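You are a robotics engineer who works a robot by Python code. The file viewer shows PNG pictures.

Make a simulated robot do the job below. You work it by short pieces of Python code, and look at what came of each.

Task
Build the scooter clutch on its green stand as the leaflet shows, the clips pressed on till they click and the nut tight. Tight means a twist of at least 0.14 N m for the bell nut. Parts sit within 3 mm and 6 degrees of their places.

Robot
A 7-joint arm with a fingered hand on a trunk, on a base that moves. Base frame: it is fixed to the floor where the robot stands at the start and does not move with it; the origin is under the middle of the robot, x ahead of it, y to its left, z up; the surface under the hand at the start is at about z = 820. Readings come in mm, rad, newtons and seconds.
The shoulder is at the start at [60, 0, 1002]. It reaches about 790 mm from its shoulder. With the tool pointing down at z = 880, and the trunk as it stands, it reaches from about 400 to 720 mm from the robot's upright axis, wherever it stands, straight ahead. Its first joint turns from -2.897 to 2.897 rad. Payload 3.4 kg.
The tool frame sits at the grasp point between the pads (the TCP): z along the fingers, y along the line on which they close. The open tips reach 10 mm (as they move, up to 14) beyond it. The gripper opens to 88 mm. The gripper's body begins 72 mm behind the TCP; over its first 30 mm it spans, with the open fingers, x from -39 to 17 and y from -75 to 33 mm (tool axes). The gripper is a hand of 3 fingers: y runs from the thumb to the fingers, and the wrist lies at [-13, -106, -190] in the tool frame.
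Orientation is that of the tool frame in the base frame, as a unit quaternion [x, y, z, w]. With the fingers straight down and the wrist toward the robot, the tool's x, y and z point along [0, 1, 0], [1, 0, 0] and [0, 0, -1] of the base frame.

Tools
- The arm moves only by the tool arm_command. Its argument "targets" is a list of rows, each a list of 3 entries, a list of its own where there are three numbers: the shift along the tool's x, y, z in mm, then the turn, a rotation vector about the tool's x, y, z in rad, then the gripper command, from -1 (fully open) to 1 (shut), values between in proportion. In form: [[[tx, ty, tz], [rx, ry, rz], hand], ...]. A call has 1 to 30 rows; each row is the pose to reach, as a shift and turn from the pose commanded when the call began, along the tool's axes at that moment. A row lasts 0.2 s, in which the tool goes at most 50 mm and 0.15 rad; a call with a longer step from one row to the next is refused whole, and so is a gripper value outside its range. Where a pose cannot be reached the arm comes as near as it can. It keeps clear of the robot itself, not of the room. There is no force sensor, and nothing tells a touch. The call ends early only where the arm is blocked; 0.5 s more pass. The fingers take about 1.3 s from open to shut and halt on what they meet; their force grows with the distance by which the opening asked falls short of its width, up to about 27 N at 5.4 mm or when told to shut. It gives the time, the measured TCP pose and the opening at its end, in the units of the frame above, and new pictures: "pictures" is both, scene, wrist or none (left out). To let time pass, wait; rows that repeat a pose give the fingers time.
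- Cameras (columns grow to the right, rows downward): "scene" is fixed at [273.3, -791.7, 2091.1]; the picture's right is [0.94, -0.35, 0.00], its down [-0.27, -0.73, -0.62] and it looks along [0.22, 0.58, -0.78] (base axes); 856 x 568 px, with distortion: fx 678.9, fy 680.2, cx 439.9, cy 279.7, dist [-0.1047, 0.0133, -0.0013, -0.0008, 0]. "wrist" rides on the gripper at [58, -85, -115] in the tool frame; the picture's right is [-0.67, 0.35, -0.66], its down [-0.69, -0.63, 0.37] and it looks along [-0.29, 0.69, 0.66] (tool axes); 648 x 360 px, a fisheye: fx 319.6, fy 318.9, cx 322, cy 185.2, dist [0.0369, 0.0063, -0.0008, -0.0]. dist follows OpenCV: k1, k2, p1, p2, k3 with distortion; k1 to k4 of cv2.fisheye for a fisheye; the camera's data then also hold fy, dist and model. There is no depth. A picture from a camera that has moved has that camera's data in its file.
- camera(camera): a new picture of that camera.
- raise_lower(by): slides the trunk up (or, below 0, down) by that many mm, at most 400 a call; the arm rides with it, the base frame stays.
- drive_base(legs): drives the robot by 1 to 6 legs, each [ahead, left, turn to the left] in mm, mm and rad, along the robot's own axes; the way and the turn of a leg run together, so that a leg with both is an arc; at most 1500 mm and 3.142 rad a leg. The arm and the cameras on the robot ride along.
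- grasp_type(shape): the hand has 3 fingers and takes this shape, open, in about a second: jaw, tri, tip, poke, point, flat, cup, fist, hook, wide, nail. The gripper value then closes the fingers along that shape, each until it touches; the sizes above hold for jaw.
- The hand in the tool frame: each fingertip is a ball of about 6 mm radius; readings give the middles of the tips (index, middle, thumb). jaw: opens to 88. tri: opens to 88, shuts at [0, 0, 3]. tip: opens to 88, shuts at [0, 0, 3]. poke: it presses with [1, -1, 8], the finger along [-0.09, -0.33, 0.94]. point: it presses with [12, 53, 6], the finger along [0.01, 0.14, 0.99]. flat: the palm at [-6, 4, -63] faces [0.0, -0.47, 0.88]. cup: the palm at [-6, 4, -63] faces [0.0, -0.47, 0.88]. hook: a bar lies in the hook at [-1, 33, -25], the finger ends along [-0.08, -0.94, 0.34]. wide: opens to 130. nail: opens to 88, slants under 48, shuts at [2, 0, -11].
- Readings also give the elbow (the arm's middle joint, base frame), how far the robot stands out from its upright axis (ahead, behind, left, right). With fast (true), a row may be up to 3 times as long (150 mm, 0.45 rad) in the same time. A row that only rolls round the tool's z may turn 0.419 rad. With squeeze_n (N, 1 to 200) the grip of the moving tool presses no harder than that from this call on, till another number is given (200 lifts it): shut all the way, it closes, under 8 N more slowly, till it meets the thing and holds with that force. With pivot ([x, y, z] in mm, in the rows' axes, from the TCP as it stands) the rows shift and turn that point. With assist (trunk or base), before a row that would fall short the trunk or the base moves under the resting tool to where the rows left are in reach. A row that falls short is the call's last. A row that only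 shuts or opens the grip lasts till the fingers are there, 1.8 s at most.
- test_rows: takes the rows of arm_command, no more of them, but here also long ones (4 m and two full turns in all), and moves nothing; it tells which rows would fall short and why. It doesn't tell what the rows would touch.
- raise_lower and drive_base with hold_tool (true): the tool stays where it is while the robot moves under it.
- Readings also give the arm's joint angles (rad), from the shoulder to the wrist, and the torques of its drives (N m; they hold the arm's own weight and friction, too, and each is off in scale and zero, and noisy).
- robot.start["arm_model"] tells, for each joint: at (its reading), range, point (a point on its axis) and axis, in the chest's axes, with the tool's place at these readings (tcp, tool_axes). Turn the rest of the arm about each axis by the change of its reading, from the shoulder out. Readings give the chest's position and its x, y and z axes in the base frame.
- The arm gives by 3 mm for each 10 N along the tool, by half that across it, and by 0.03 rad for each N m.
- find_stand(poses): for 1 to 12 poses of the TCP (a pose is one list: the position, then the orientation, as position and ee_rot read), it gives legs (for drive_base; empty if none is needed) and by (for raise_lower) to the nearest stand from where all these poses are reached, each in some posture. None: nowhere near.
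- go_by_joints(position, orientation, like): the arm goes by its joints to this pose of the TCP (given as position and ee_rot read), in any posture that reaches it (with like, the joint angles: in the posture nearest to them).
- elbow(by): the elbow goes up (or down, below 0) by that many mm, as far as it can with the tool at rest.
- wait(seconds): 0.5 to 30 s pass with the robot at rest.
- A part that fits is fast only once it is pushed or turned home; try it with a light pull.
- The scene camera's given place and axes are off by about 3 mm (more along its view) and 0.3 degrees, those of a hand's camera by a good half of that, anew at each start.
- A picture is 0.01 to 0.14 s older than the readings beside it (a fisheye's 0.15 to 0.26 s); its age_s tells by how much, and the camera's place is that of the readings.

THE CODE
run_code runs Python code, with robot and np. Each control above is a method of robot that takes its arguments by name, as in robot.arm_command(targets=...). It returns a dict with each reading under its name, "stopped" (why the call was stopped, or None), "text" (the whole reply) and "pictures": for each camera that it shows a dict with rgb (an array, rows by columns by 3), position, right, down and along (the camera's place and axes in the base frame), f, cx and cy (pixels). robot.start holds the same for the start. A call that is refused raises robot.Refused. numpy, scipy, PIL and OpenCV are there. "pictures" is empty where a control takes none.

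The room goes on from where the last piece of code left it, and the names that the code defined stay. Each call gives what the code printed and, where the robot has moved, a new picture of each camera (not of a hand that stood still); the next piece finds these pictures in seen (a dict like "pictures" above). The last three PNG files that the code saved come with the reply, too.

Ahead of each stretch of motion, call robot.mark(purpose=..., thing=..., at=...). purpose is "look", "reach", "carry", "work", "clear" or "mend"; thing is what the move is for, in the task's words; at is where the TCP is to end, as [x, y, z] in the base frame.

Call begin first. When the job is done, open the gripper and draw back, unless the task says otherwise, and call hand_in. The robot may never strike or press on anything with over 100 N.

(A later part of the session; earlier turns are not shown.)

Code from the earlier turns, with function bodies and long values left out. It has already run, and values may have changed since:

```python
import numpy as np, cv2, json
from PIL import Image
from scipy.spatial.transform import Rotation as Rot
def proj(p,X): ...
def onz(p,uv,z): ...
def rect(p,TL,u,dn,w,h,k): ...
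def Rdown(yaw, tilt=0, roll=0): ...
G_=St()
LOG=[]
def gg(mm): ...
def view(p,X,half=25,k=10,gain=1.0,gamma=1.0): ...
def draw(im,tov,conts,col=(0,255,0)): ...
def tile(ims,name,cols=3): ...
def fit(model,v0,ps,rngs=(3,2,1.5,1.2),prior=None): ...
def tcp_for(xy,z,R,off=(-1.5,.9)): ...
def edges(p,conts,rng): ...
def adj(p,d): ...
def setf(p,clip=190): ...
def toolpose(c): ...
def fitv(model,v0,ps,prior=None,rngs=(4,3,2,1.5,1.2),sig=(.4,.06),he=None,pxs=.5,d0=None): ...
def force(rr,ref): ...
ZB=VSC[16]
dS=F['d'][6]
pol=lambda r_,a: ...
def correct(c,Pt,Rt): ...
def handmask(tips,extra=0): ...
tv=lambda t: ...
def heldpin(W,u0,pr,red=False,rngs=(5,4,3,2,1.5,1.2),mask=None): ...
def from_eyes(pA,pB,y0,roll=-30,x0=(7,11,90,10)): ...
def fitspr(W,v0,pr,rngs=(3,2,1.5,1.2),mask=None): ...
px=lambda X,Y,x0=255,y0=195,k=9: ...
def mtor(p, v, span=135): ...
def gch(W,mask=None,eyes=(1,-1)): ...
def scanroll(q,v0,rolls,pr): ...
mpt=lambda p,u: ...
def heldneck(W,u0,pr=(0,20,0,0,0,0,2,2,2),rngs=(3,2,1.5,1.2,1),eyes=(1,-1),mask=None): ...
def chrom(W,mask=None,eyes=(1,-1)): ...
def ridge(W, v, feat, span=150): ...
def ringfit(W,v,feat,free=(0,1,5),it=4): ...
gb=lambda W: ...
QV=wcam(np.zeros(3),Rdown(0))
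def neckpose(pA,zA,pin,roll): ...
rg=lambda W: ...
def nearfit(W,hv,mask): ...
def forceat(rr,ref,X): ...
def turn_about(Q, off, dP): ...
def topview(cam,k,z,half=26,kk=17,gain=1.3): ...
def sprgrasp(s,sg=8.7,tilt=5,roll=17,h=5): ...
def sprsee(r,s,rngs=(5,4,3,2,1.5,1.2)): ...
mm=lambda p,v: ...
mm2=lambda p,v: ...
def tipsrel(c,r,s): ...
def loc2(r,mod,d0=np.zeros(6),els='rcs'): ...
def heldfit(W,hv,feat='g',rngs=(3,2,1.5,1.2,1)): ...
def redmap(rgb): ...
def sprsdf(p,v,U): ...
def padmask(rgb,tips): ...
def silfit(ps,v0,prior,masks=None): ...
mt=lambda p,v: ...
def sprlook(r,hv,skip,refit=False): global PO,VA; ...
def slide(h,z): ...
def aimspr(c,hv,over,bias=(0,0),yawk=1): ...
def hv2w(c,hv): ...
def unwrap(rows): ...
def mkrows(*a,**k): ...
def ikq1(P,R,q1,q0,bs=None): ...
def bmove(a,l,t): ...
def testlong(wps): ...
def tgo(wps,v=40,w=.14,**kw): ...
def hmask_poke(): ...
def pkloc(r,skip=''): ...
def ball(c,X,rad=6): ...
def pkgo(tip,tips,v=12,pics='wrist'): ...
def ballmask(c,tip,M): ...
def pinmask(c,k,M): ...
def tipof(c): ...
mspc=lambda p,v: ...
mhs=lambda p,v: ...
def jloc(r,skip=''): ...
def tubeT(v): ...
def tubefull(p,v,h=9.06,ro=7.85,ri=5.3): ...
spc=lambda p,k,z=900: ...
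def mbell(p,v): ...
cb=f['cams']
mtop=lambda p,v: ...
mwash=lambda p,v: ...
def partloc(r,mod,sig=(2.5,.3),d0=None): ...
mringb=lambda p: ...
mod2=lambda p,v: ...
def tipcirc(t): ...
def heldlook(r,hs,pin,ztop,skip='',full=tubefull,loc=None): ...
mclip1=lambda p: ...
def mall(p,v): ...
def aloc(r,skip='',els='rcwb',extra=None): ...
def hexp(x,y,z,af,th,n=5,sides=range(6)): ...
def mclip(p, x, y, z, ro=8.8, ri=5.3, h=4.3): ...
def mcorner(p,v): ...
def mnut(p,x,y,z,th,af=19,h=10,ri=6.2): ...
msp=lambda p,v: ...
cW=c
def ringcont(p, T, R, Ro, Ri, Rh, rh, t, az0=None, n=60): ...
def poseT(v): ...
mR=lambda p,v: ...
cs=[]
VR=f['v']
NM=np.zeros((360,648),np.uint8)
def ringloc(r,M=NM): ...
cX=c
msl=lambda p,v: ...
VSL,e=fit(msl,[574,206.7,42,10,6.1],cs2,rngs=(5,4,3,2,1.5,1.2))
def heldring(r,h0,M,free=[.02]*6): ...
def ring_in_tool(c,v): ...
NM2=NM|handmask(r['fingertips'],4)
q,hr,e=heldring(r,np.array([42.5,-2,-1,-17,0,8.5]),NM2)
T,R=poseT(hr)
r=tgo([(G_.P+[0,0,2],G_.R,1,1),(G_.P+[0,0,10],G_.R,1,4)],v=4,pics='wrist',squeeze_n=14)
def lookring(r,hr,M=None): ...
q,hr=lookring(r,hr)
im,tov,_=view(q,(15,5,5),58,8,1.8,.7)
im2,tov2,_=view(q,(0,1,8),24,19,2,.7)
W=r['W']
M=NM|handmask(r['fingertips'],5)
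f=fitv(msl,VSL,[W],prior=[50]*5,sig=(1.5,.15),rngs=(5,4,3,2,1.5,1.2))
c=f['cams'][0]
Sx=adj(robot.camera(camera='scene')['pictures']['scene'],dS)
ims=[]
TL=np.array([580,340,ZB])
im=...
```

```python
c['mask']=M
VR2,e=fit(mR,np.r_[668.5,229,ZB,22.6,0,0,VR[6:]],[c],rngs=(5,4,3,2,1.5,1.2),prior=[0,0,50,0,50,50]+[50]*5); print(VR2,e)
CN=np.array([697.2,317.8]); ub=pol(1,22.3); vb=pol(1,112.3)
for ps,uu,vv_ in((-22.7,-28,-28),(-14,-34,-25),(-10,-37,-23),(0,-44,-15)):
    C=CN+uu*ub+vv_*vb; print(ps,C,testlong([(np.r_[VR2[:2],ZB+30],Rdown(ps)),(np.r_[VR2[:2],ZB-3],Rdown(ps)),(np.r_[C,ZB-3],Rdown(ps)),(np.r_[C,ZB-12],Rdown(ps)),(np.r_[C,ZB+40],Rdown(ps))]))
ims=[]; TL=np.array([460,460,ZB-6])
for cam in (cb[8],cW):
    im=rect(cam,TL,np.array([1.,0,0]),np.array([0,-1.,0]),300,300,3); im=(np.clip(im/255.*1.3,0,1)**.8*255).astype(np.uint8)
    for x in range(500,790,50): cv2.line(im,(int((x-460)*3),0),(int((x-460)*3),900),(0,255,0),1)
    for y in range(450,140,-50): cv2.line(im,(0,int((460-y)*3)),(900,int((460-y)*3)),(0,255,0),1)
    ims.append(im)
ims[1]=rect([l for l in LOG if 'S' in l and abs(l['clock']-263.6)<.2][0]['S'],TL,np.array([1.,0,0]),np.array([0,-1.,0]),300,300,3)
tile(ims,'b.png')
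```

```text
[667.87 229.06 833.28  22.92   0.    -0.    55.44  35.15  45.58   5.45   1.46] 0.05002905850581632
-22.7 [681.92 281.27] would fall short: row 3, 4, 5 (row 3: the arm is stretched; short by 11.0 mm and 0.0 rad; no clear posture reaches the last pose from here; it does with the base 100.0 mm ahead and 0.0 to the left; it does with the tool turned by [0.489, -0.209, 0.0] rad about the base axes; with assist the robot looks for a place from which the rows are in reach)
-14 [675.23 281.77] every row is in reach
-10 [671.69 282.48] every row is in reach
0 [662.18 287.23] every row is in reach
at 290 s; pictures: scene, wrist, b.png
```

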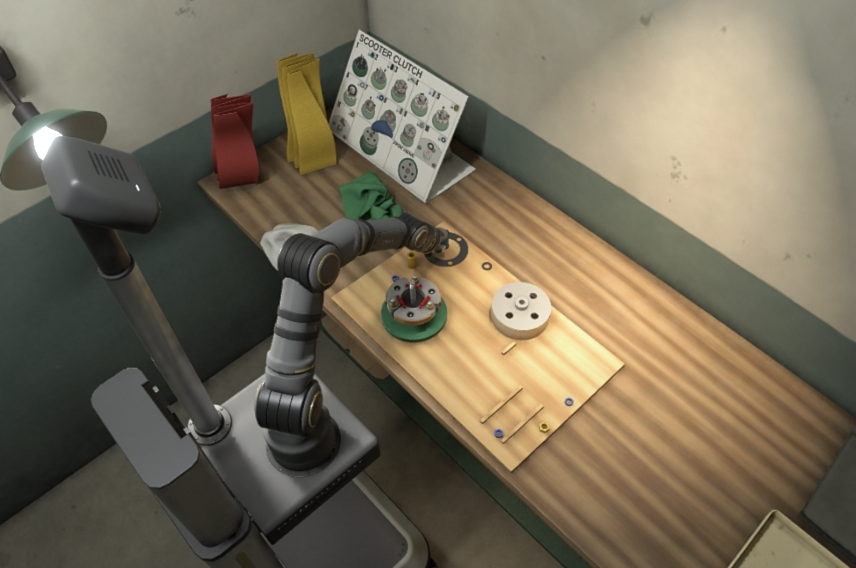

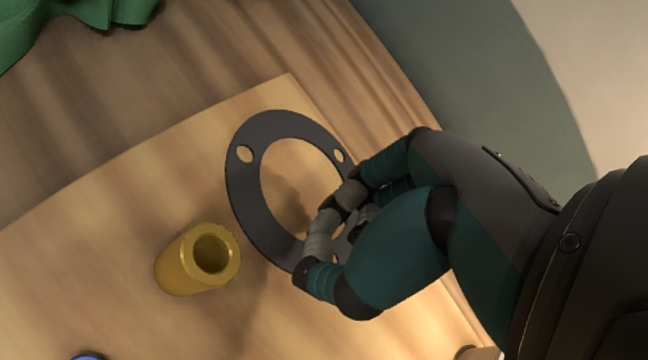

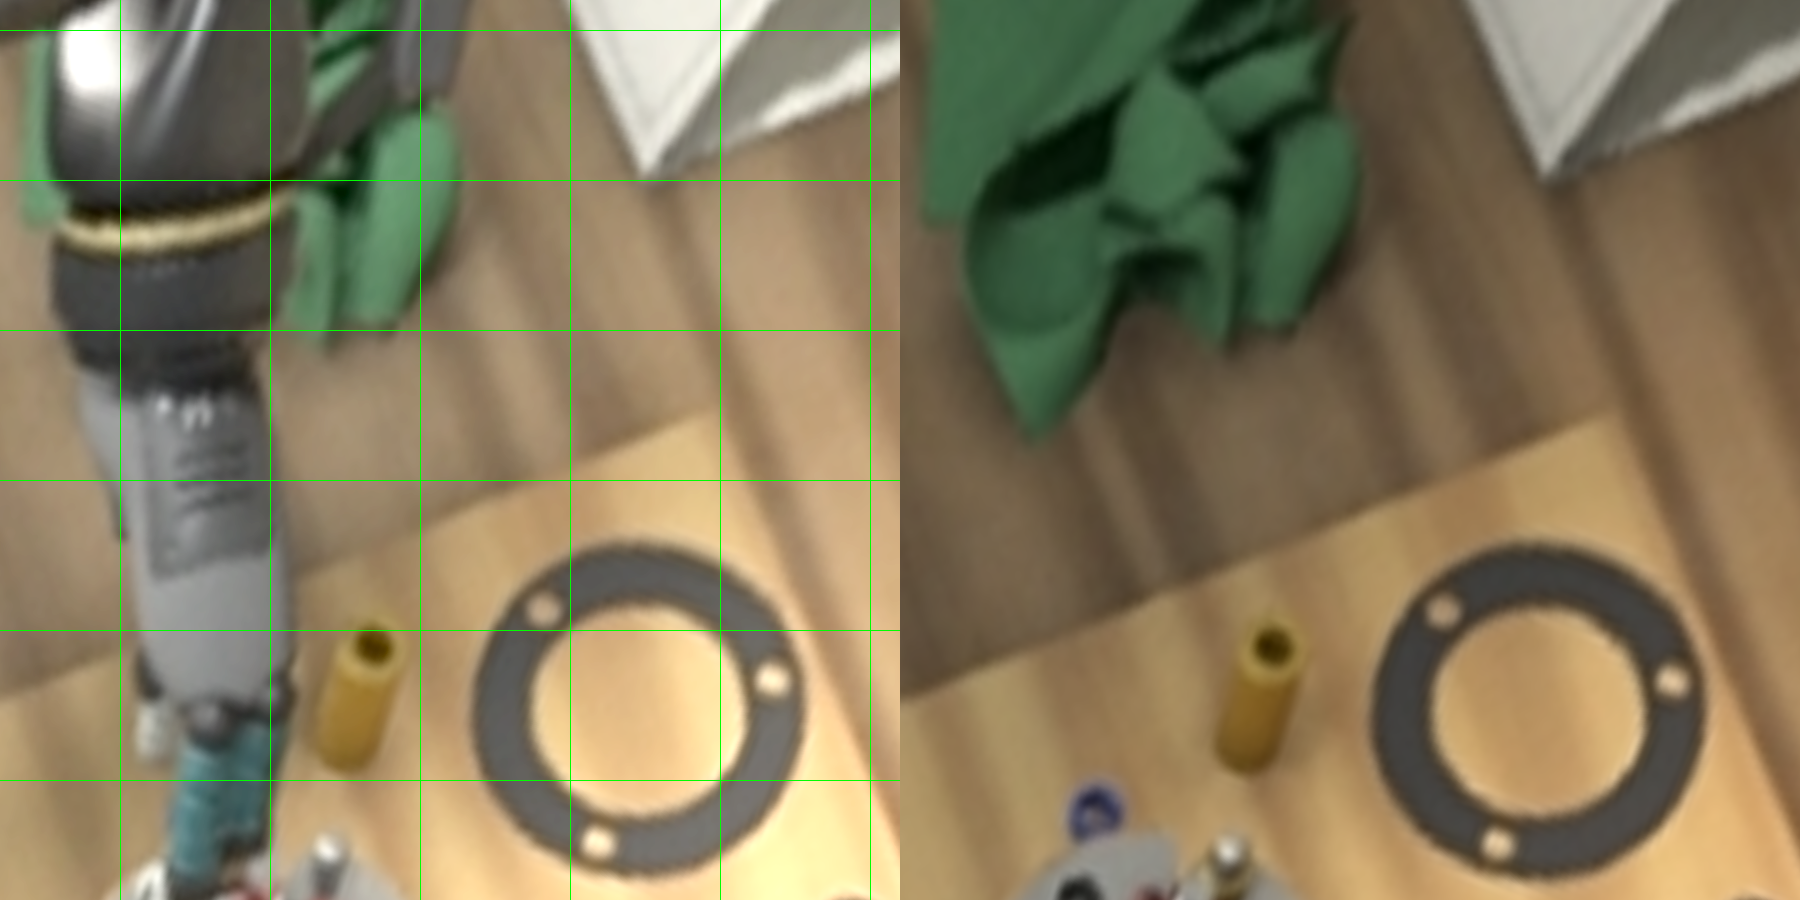

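```python
gw=lambda mm: 1-2*mm/130
Rn=Rdown(-8); Pn=tcp_for(VR2[:2],ZB+28,Rn,off=(-1.2,0))
robot.mark(purpose='mend',thing='side-plate ring',at=(Pn-[0,0,26]).round(1).tolist())
r=tgo([(Pn+[0,0,8],Rn,gg(20))],v=25,pics='wrist',squeeze_n=12)
rr=robot.grasp_type(shape='wide'); G_.last=rr; G_.g=-1; print(rr['fingertips'],rr['finger_gap'])
r=tgo([(Pn-[0,0,10],Rn,gw(80))],v=4,pics='both')
Image.fromarray(cv2.resize(r['W']['rgb'],None,fx=2.5,fy=2.5,interpolation=cv2.INTER_CUBIC)).save('a.png')
```

```text
t 292.1 aim [668.04 230.24 869.28] est-aim [-1.19 -0.28 -1.9 ] rerr [0.01 0.16 0.13] gap 19.5 None
   tips [[1.7, 16.4, -9.6], [-7.4, -2.6, -40.3], [2.4, -15.3, -11.9]] q [-0.918, 1.016, -0.883, 1.148, 0.243, 0.813, 0.897] tau [-0.55, -14.14, -6.5, -4.0, -0.21, -0.22, 0.04]
[[4.4, 68.7, -10.9], [-9.0, 68.3, -10.1], [0.3, -69.1, -10.9]] 127.5
t 295.0 aim [668.04 230.24 851.28] est-aim [-1.04 -0.23  0.7 ] rerr [0.01 0.16 0.13] gap 79.5 None
   tips [[4.6, 42.2, 5.4], [-8.1, 46.6, 2.7], [-0.2, -46.9, 2.1]] q [-0.929, 1.056, -0.902, 1.159, 0.288, 0.785, 0.888] tau [-0.39, -14.19, -6.24, -3.41, -0.18, -0.31, 0.01]
at 295 s; pictures: scene, wrist, a.png
```

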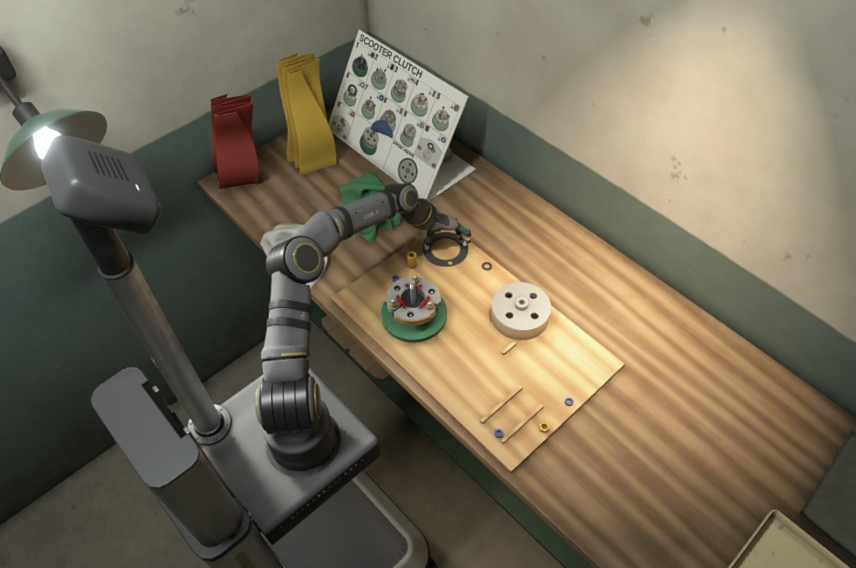

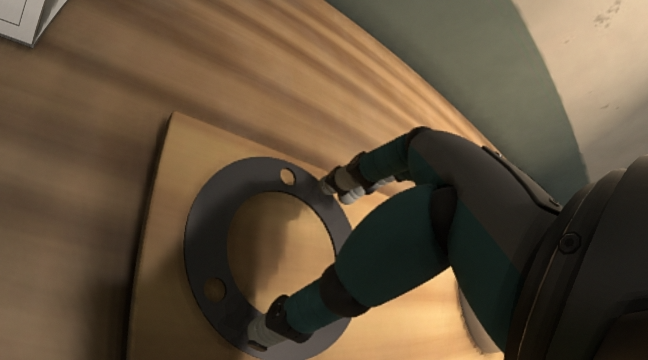

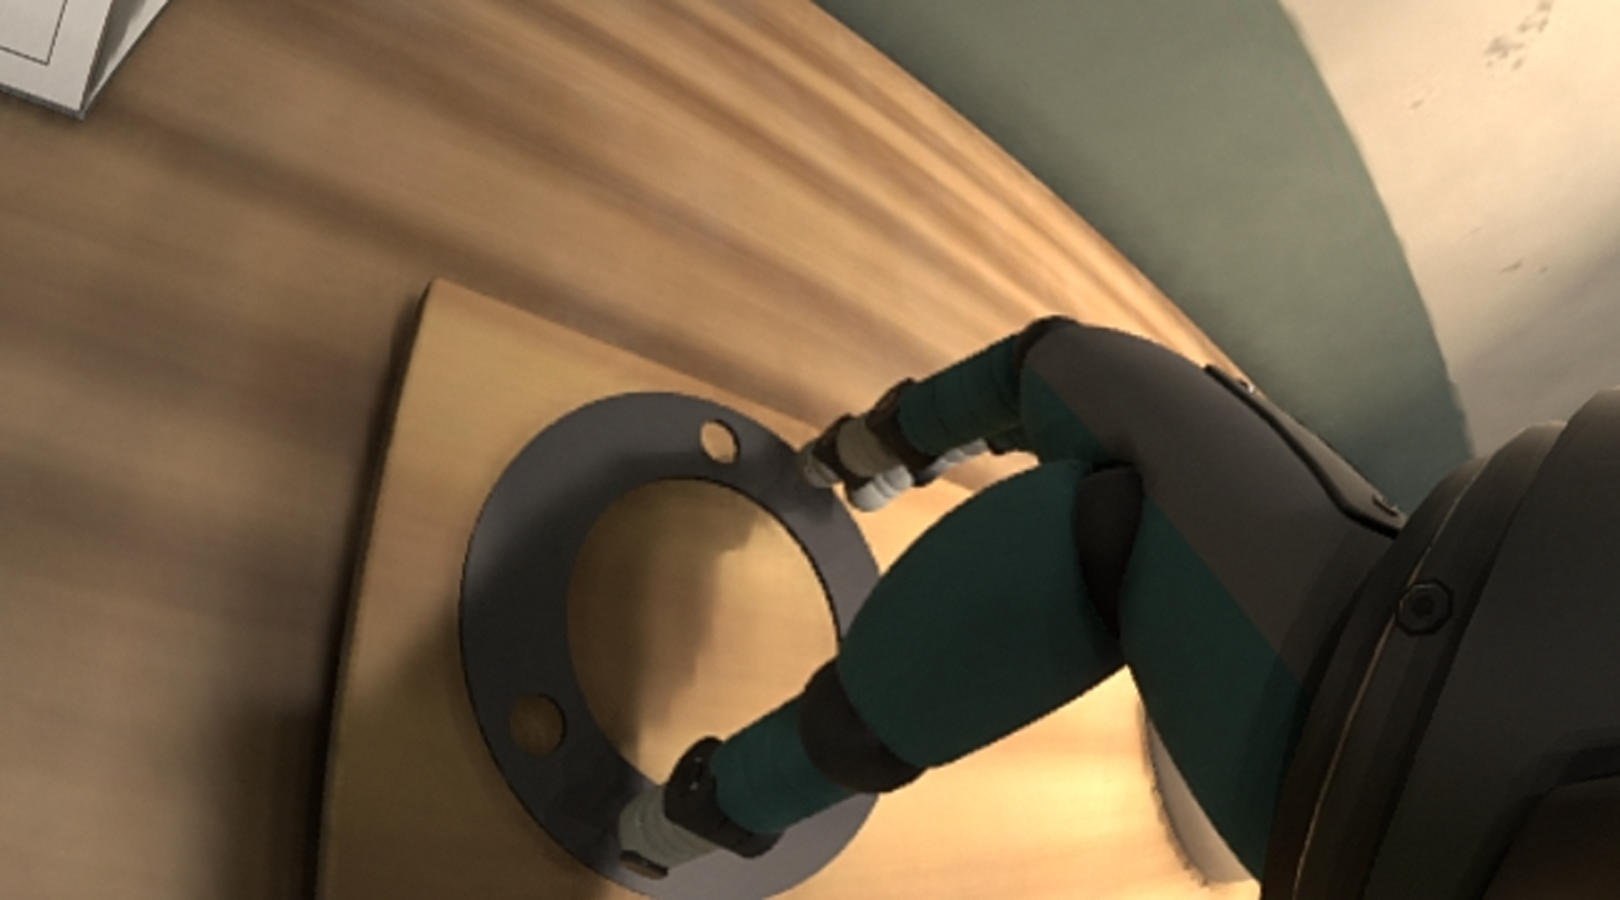

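```python
def widemask(tips,ex=0):
    m=np.zeros((360,648),np.uint8); t=np.array(tips,float); ti=proj(QV,np.array([tv(x) for x in t]))
    cv2.fillPoly(m,[np.array([(405,128),(440,122),(500,140),(570,172),(648,150),(648,360),(495,360),(450,275),(365,320),(318,290),(330,260),(350,222),(400,185)])],1)
    ln=lambda a,b,w:cv2.line(m,tuple(int(x) for x in a),tuple(int(x) for x in b),1,w)
    ln(ti[0],(415,145),36); ln(ti[1],(410,170),30); ln(ti[2],(330,290),52); ln(ti[2]+[10,0],(345,300),50)
    m[-3:]=1; m[:,:3]=1; m[:3]=1
    return cv2.dilate(m,np.ones((2*ex+1,)*2,np.uint8)) if ex else m
def mboard(p,v,L=(170,60)):
    C=np.array(v[:2]); u=pol(1,v[2]); w=pol(1,v[2]+90)
    return [np.c_[C-np.linspace(4,L[0],30)[:,None]*u,np.full(30,ZB)],np.c_[C-np.linspace(4,L[1],14)[:,None]*w,np.full(14,ZB)]]
VR0=VR.copy(); VR=VR2.copy()
WM=widemask(r['fingertips'],2); c=ringloc(r,WM); cY=c
VBd,e=fit(mboard,[697.2,317.8,22.3],[c,dict(cX,mask=NM)],rngs=(3,2,1.5)); print(VBd,e)
im,tov,_=view(c,(650,300,ZB),40,11,2,.7); draw(im,tov,mboard(c,VBd)+[x-[0,0,6] for x in mboard(c,VBd)][:1])
im2=cv2.resize(c['rgb'],None,fx=1.6,fy=1.6,interpolation=cv2.INTER_CUBIC); im2[cv2.resize(WM,None,fx=1.6,fy=1.6,interpolation=0)>0]//=2; draw(im2,lambda X:(proj(c,X)+.5)*1.6-.5,mR(c,VR)+mboard(c,VBd)); tile([im,im2],'b.png',1)
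```

```text
loc [ 1.5  -0.26 -0.19  0.02 -0.03 -0.01] [0.15] [668.55 229.79 851.81] tips [[710.97 228.59 846.32]
 [622.05 235.99 849.81]]
[696.57 319.36  22.62] 0.38390969437655886
at 295 s; pictures: b.png
```

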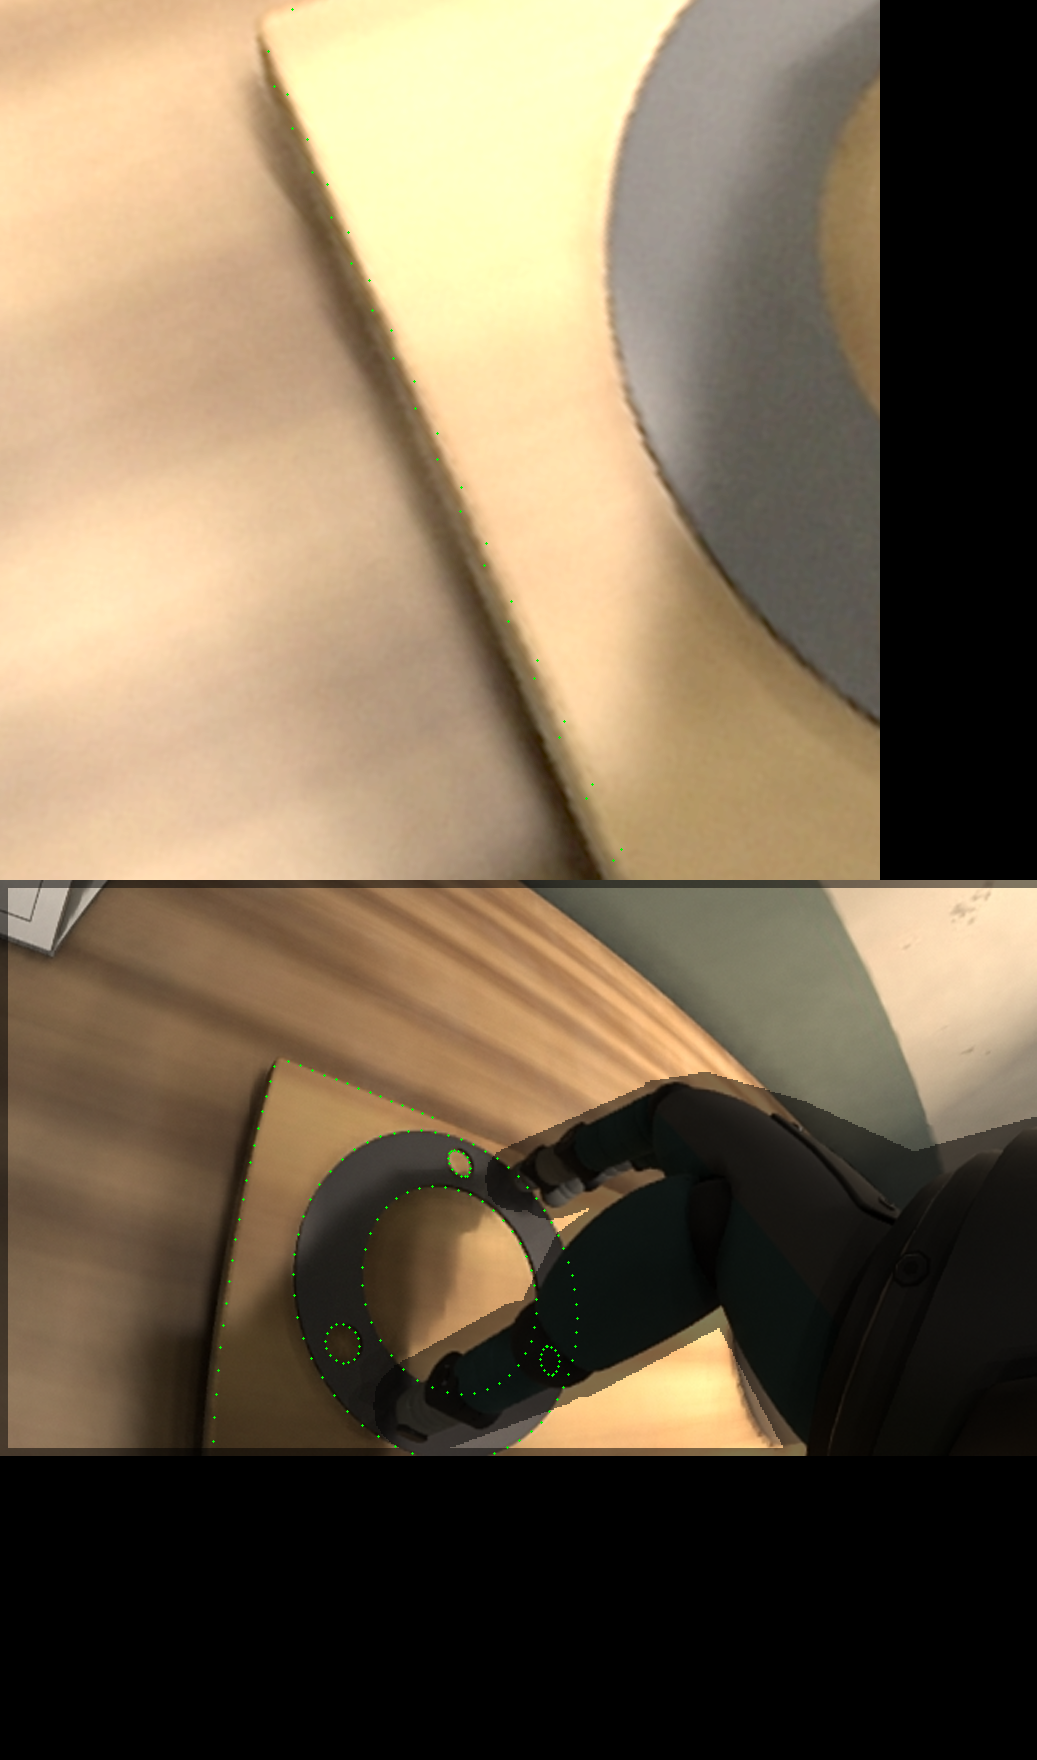

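```python
CN=VBd[:2].copy(); ub=pol(1,22.5); vb=pol(1,112.5); C=CN-38*ub-21*vb; print(C)
Rp=Rdown(-8,1.0); Pt=tcp_for(VR[:2],ZB+8.4,Rp,off=(-1.2,0)); Pc,Rc=correct(c,Pt,Rp); r0=r
dsl=np.r_[C-VR[:2],0]
r=tgo([(Pc+[0,0,4],Rc,G_.g,4),(Pc,Rc,G_.g,2),(Pc+dsl*.25,Rc,G_.g,5)],v=5,pics='wrist')
print(force(r,r0))
def boardloc(r,v0,M=None):
    W=r['W']; W['mask']=widemask(r['fingertips'],2) if M is None else M; setf(W,255)
    Wb=adj(W,np.array([1.2,-.2,0,0,0,0]))
    v,e=fit(mR,v0,[Wb],rngs=(8,6,4,3,2,1.5),prior=[0,0,50,0,50,50]+[50]*5)
    f=fitv(lambda p,x: mR(p,x)+mboard(p,VBd,(90,20)),v,[Wb],prior=[.02,.02,50,.02,50,50]+[50]*5,sig=(2.5,.2),rngs=(3,2,1.5,1.2)); c=f['cams'][0]; Pe,Re=toolpose(c)
    print('loc',f['d'][0],f['med'],Pe,'ring',f['v'][:4],'uv',(f['v'][:2]-CN)@ub,(f['v'][:2]-CN)@vb,'tips z',(Pe+np.array(r['fingertips'])@Re.T)[:,2]-ZB)
    im2=cv2.resize(c['rgb'],None,fx=2.4,fy=2.4,interpolation=cv2.INTER_CUBIC); im2=((im2/255.)**.7*255).astype(np.uint8); draw(im2,lambda X:(proj(c,X)+.5)*2.4-.5,mR(c,f['v'])+mboard(c,VBd)); tile([im2],'b.png',1)
    return c,f['v']
v0=VR.copy(); v0[:2]+=dsl[:2]*.22
c,vr=boardloc(r,v0)
```

```text
[669.5  285.42]
t 297.6 aim [667.52 244.7  841.44] est-aim [1.53 0.99 1.24] rerr [ 0.07 -0.25 -0.17] gap 75.3 None
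   tips [[6.4, 46.0, 3.2], [-9.3, 45.8, 3.6], [1.3, -44.8, 1.6]] q [-0.922, 1.122, -0.908, 1.079, 0.284, 0.805, 0.949] tau [-0.07, -13.7, -4.4, -3.08, 0.09, -0.13, -0.04]
[ 0.27 -0.5   3.07]
loc [-0.16 -1.64  0.09 -0.09  0.07  0.21] [0.2] [670.2  243.95 842.78] ring [669.57 237.97 833.28  22.05] uv -56.09430193832169 -64.86109986765491 tips z [7.27 6.85 6.95]
at 298 s; pictures: scene, wrist, b.png
```

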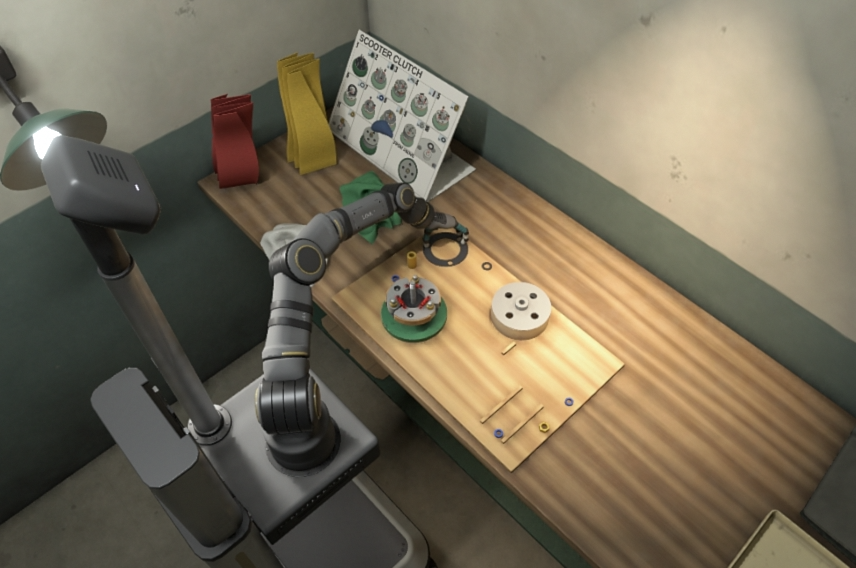

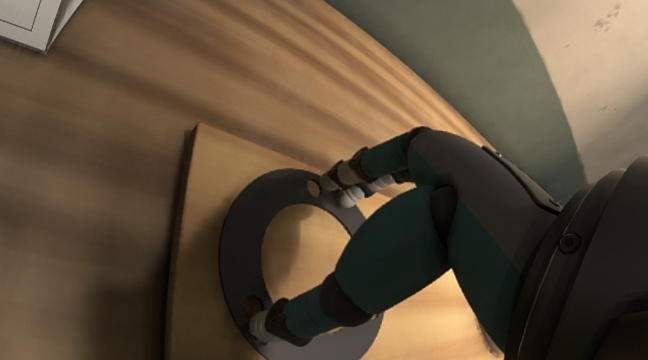

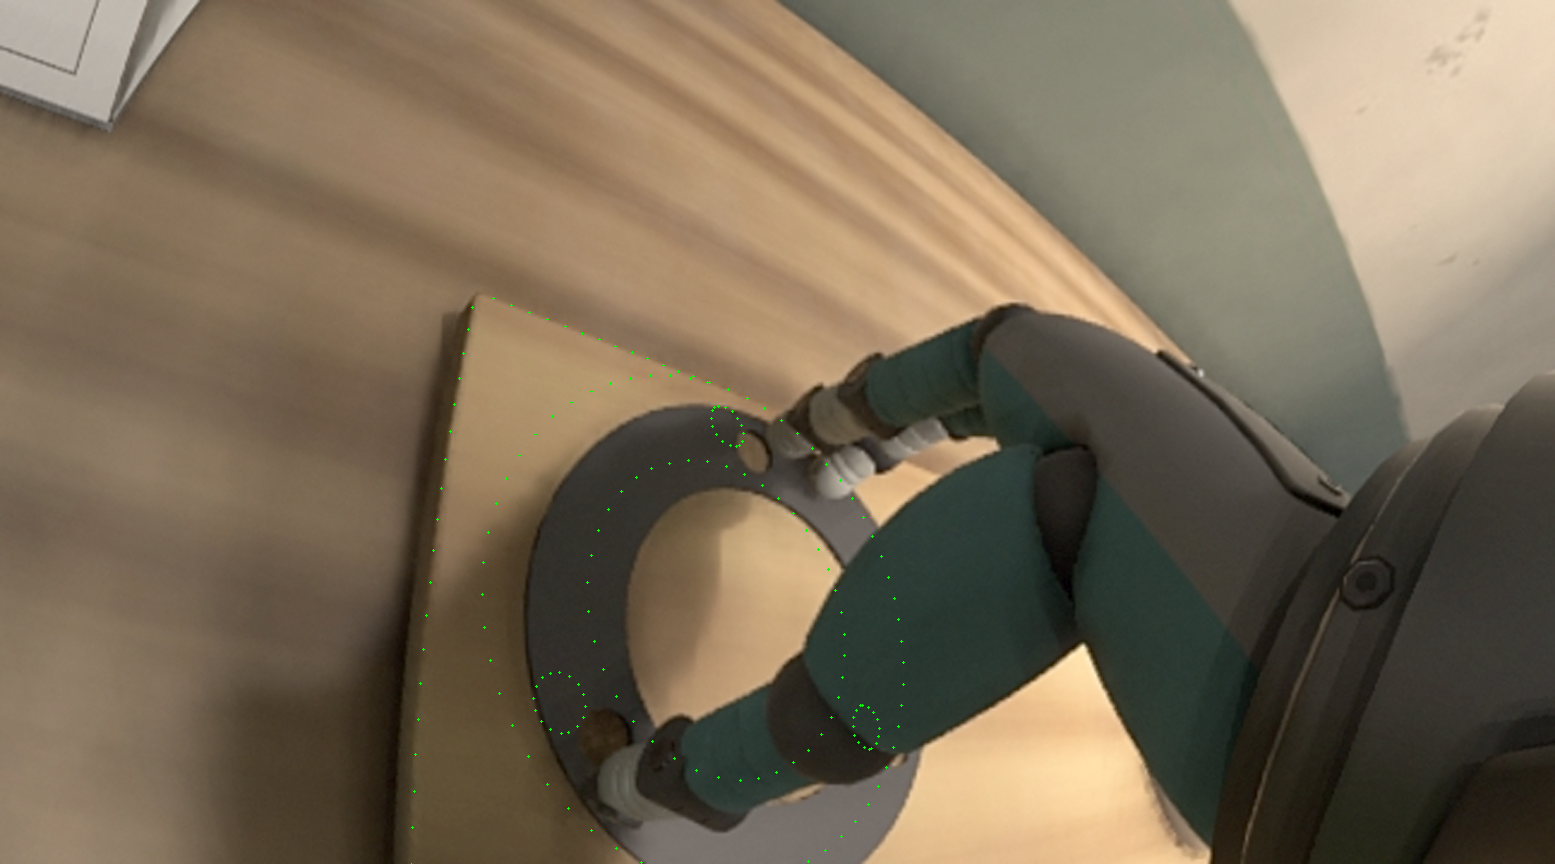

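```python
c,vr=boardloc(r,VR)
Pe,Re=toolpose(c); tp=Pe+np.array(r['fingertips'])@Re.T; print(tp, np.linalg.norm(tp[:,:2]-vr[:2],axis=1), [vr[:2]+pol(45.6,vr[3]+120*k) for k in range(3)])
im,tov,_=view(c,tp[0],22,20,2.2,.7); im2,tov,_=view(c,tp[2],22,20,2.2,.7); tile([im,im2],'a.png')
```

```text
loc [ 0.19 -1.7  -0.28 -0.05  0.09  0.21] [0.13] [670.53 243.97 842.35] ring [668.29 228.51 833.29  23.19] uv -60.89743159121358 -73.11589006284574 tips z [6.83 6.4  6.54]
[[717.03 243.76 840.12]
 [714.61 228.25 839.69]
 [626.41 251.61 839.82]] [51.07 46.32 47.83] [array([710.21, 246.46]), array([631.78, 255.83]), array([662.88, 183.23])]
at 298 s; pictures: b.png, a.png
```

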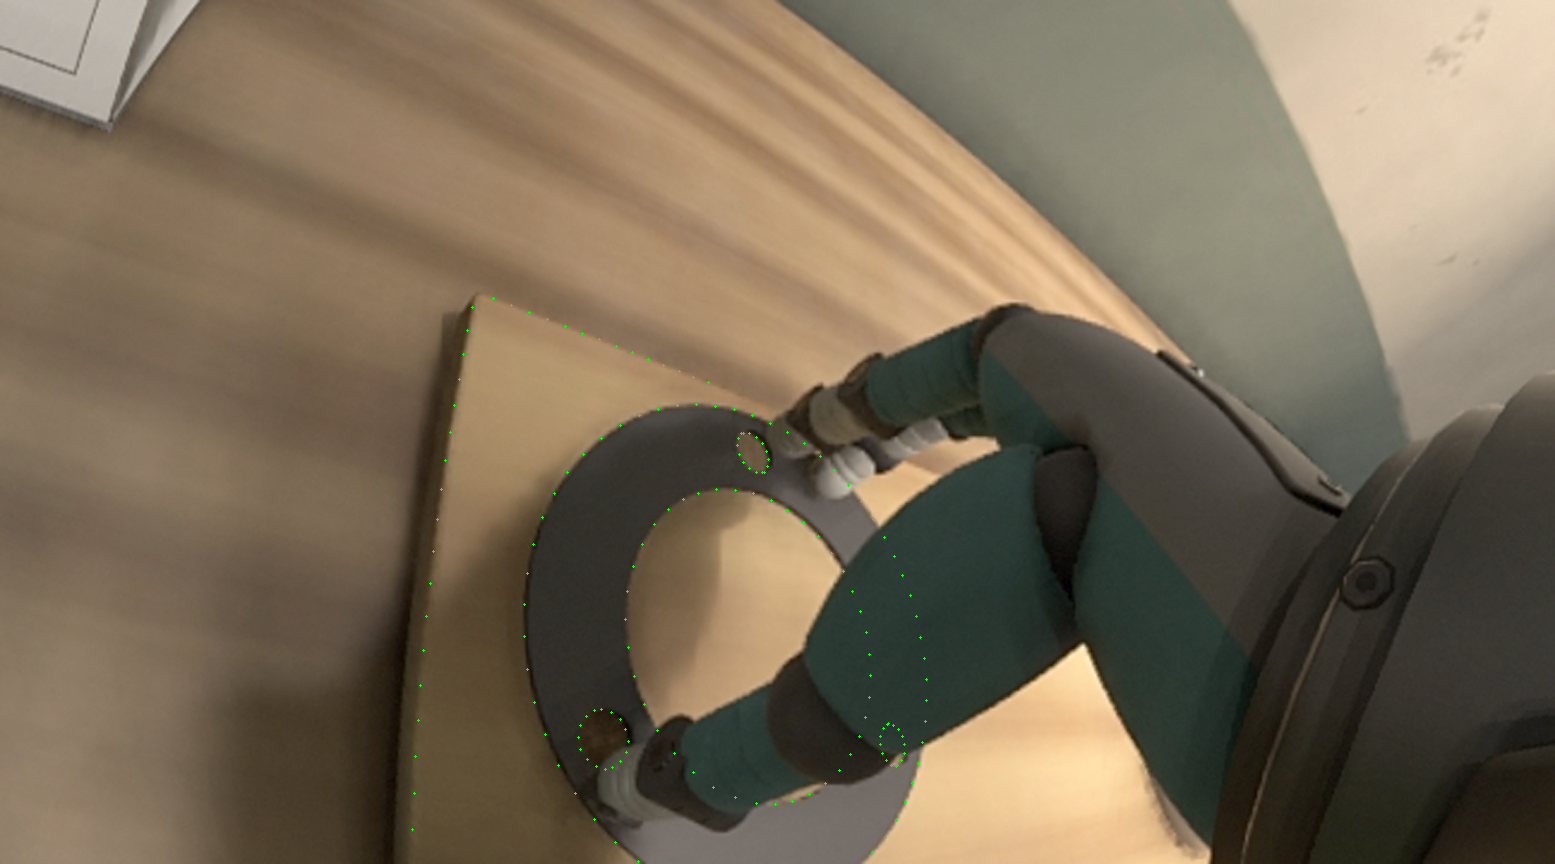

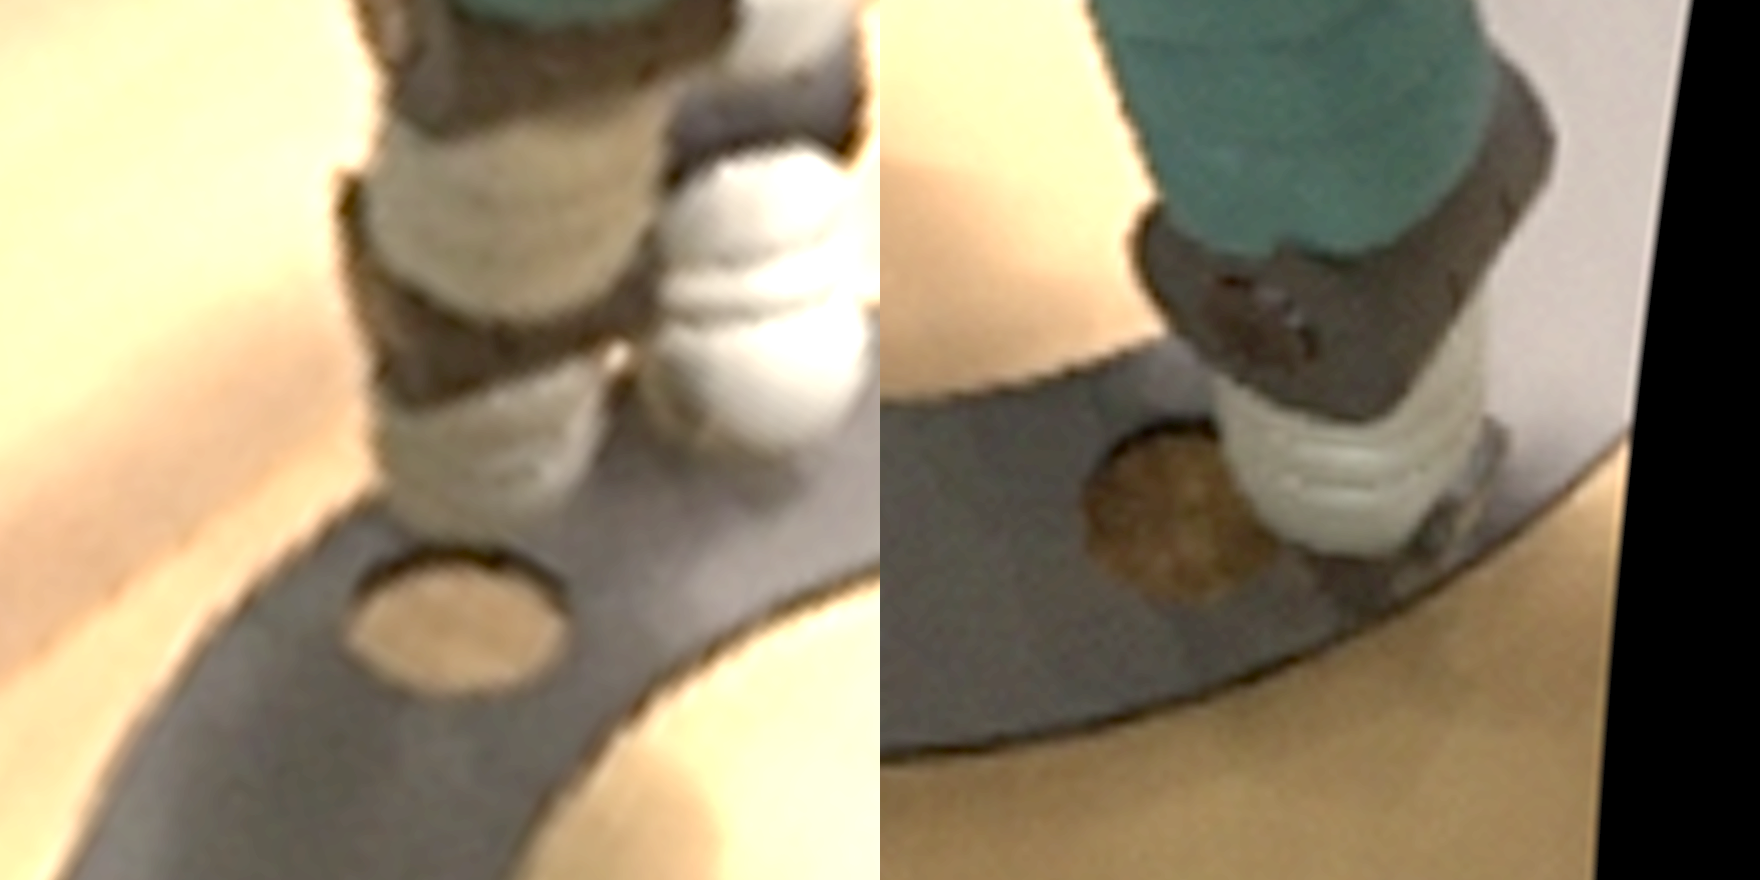

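```python
VR[:4]=[668.1,228.8,ZB,23.05]; HL=[VR[:2]+pol(45.6,VR[3]+120*k) for k in range(3)]; mid=(HL[0]+HL[1])/2
Rp=Rdown(-10.5,.8,0); Pt=tcp_for(mid,ZB+6.6,Rp,off=(3,0)); Pc,Rc=correct(c,Pt,Rp); print(Pc-G_.P)
dsl=np.r_[C-VR[:2],0]
r=tgo([(Pc+[0,0,3],Rc,gw(65),2),(Pc,Rc,gw(65),1.5),(Pc+dsl*.25,Rc,gw(65),5)],v=5,pics='wrist')
print(force(r,r0))
def bestring(r,cands):
    W=r['W']; W['mask']=widemask(r['fingertips'],2); setf(W,255); Wb=adj(W,np.array([.5,-1.2,0,0,0,0])); best=None
    for v0 in cands:
        v,e=fit(mR,v0,[Wb],rngs=(7,5,3,2),prior=[0,0,50,0,50,50]+[50]*5); E,N,Wt=edges(Wb,mR(Wb,v),1.5); res=((proj(Wb,np.vstack(mR(Wb,v)))-E)*N).sum(1); sc=(Wt*(abs(res)<.8)).sum()
        if best is None or sc>best[0]: best=(sc,v)
    return boardloc(r,best[1])
c,vr=bestring(r,[VR+np.r_[dsl[:2]*t,np.zeros(9)] for t in(0,.08,.16,.25)])
```

```text
[-0.22  4.52 -2.47]
t 299.8 aim [668.26 263.76 839.47] est-aim [0.47 0.05 2.29] rerr [-0.08 -0.54 -0.04] gap 65.5 None
   tips [[5.0, 39.1, 4.3], [-9.7, 38.8, 3.2], [0.0, -41.0, 2.0]] q [-0.881, 1.199, -0.913, 0.906, 0.283, 0.915, 1.028] tau [-0.97, -11.25, -2.32, -2.59, 0.52, -0.24, 0.1]
[-0.52 -2.67  8.12]
loc [ 0.4  -2.76  0.36  0.    0.08  0.23] [0.18] [670.48 261.17 842.01] ring [663.38 237.27 833.28  30.47] uv -62.075880844946525 -63.143286718244006 tips z [5.25 6.34 5.86]
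at 300 s; pictures: scene, wrist, b.png
```

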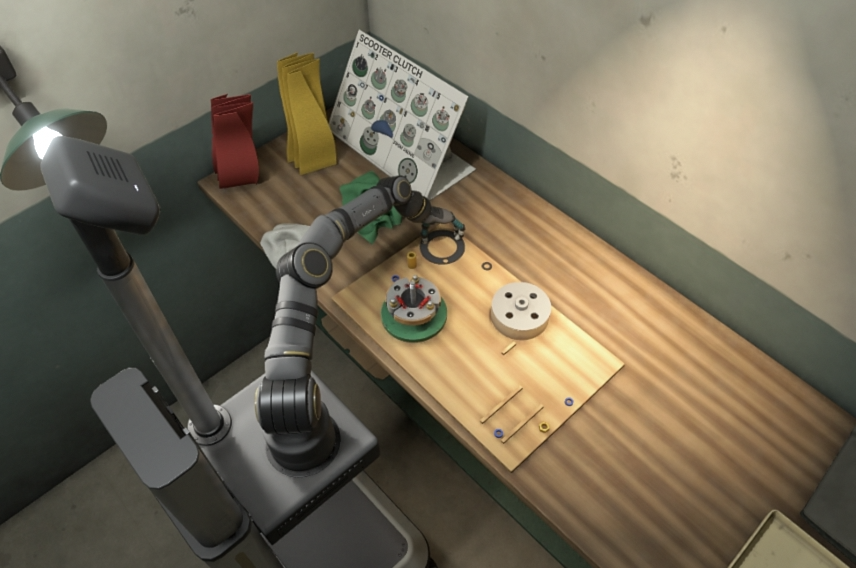

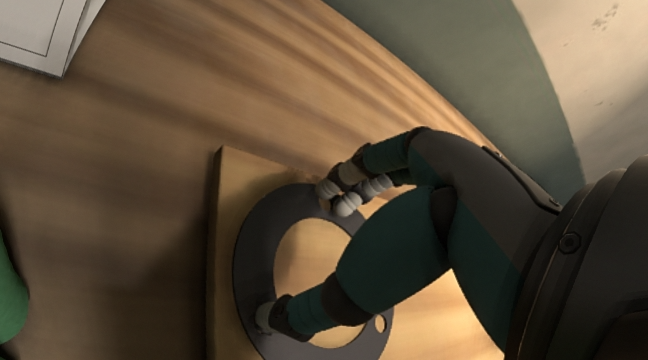

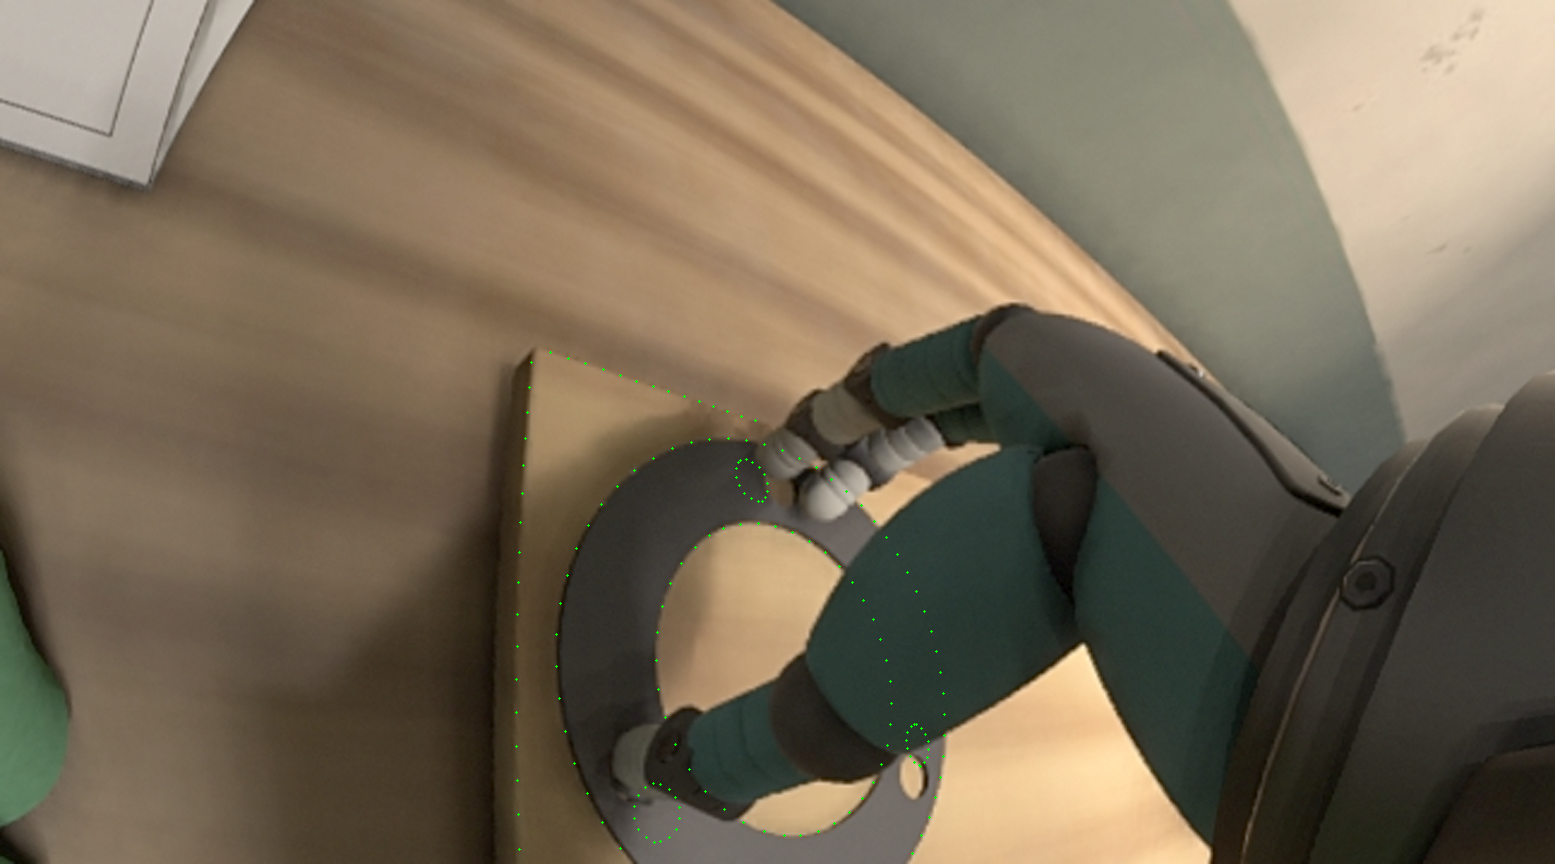

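```python
X=onz(c,(911/2.4,777/2.4),ZB+1)[0]; th=np.degrees(np.arctan2(*(X[:2]-vr[:2])[::-1]))%120; print(X,th)
vr[3]=th; c,vr=boardloc(r,vr)
Pe,Re=toolpose(c); tp=Pe+np.array(r['fingertips'])@Re.T; print(tp, np.linalg.norm(tp[:,:2]-vr[:2],axis=1), [vr[:2]+pol(45.6,vr[3]+120*k) for k in range(3)])
im,tov,_=view(c,tp[0],22,20,2.2,.7); im2,tov,_=view(c,tp[2],22,20,2.2,.7); tile([im,im2],'b.png')
```

```text
[654.51 192.53 834.28] 18.781639702133646
loc [ 0.41 -2.77  0.34  0.    0.08  0.24] [0.16] [670.49 261.17 841.99] ring [663.38 237.25 833.28  19.34] uv -62.09308012347401 -63.161677455730356 tips z [5.23 6.32 5.84]
[[709.94 259.04 838.52]
 [706.98 244.64 839.6 ]
 [630.21 268.53 839.12]] [51.41 44.22 45.59] [array([706.4 , 252.35]), array([628.79, 266.96]), array([654.94, 192.43])]
at 300 s; pictures: b.png
```

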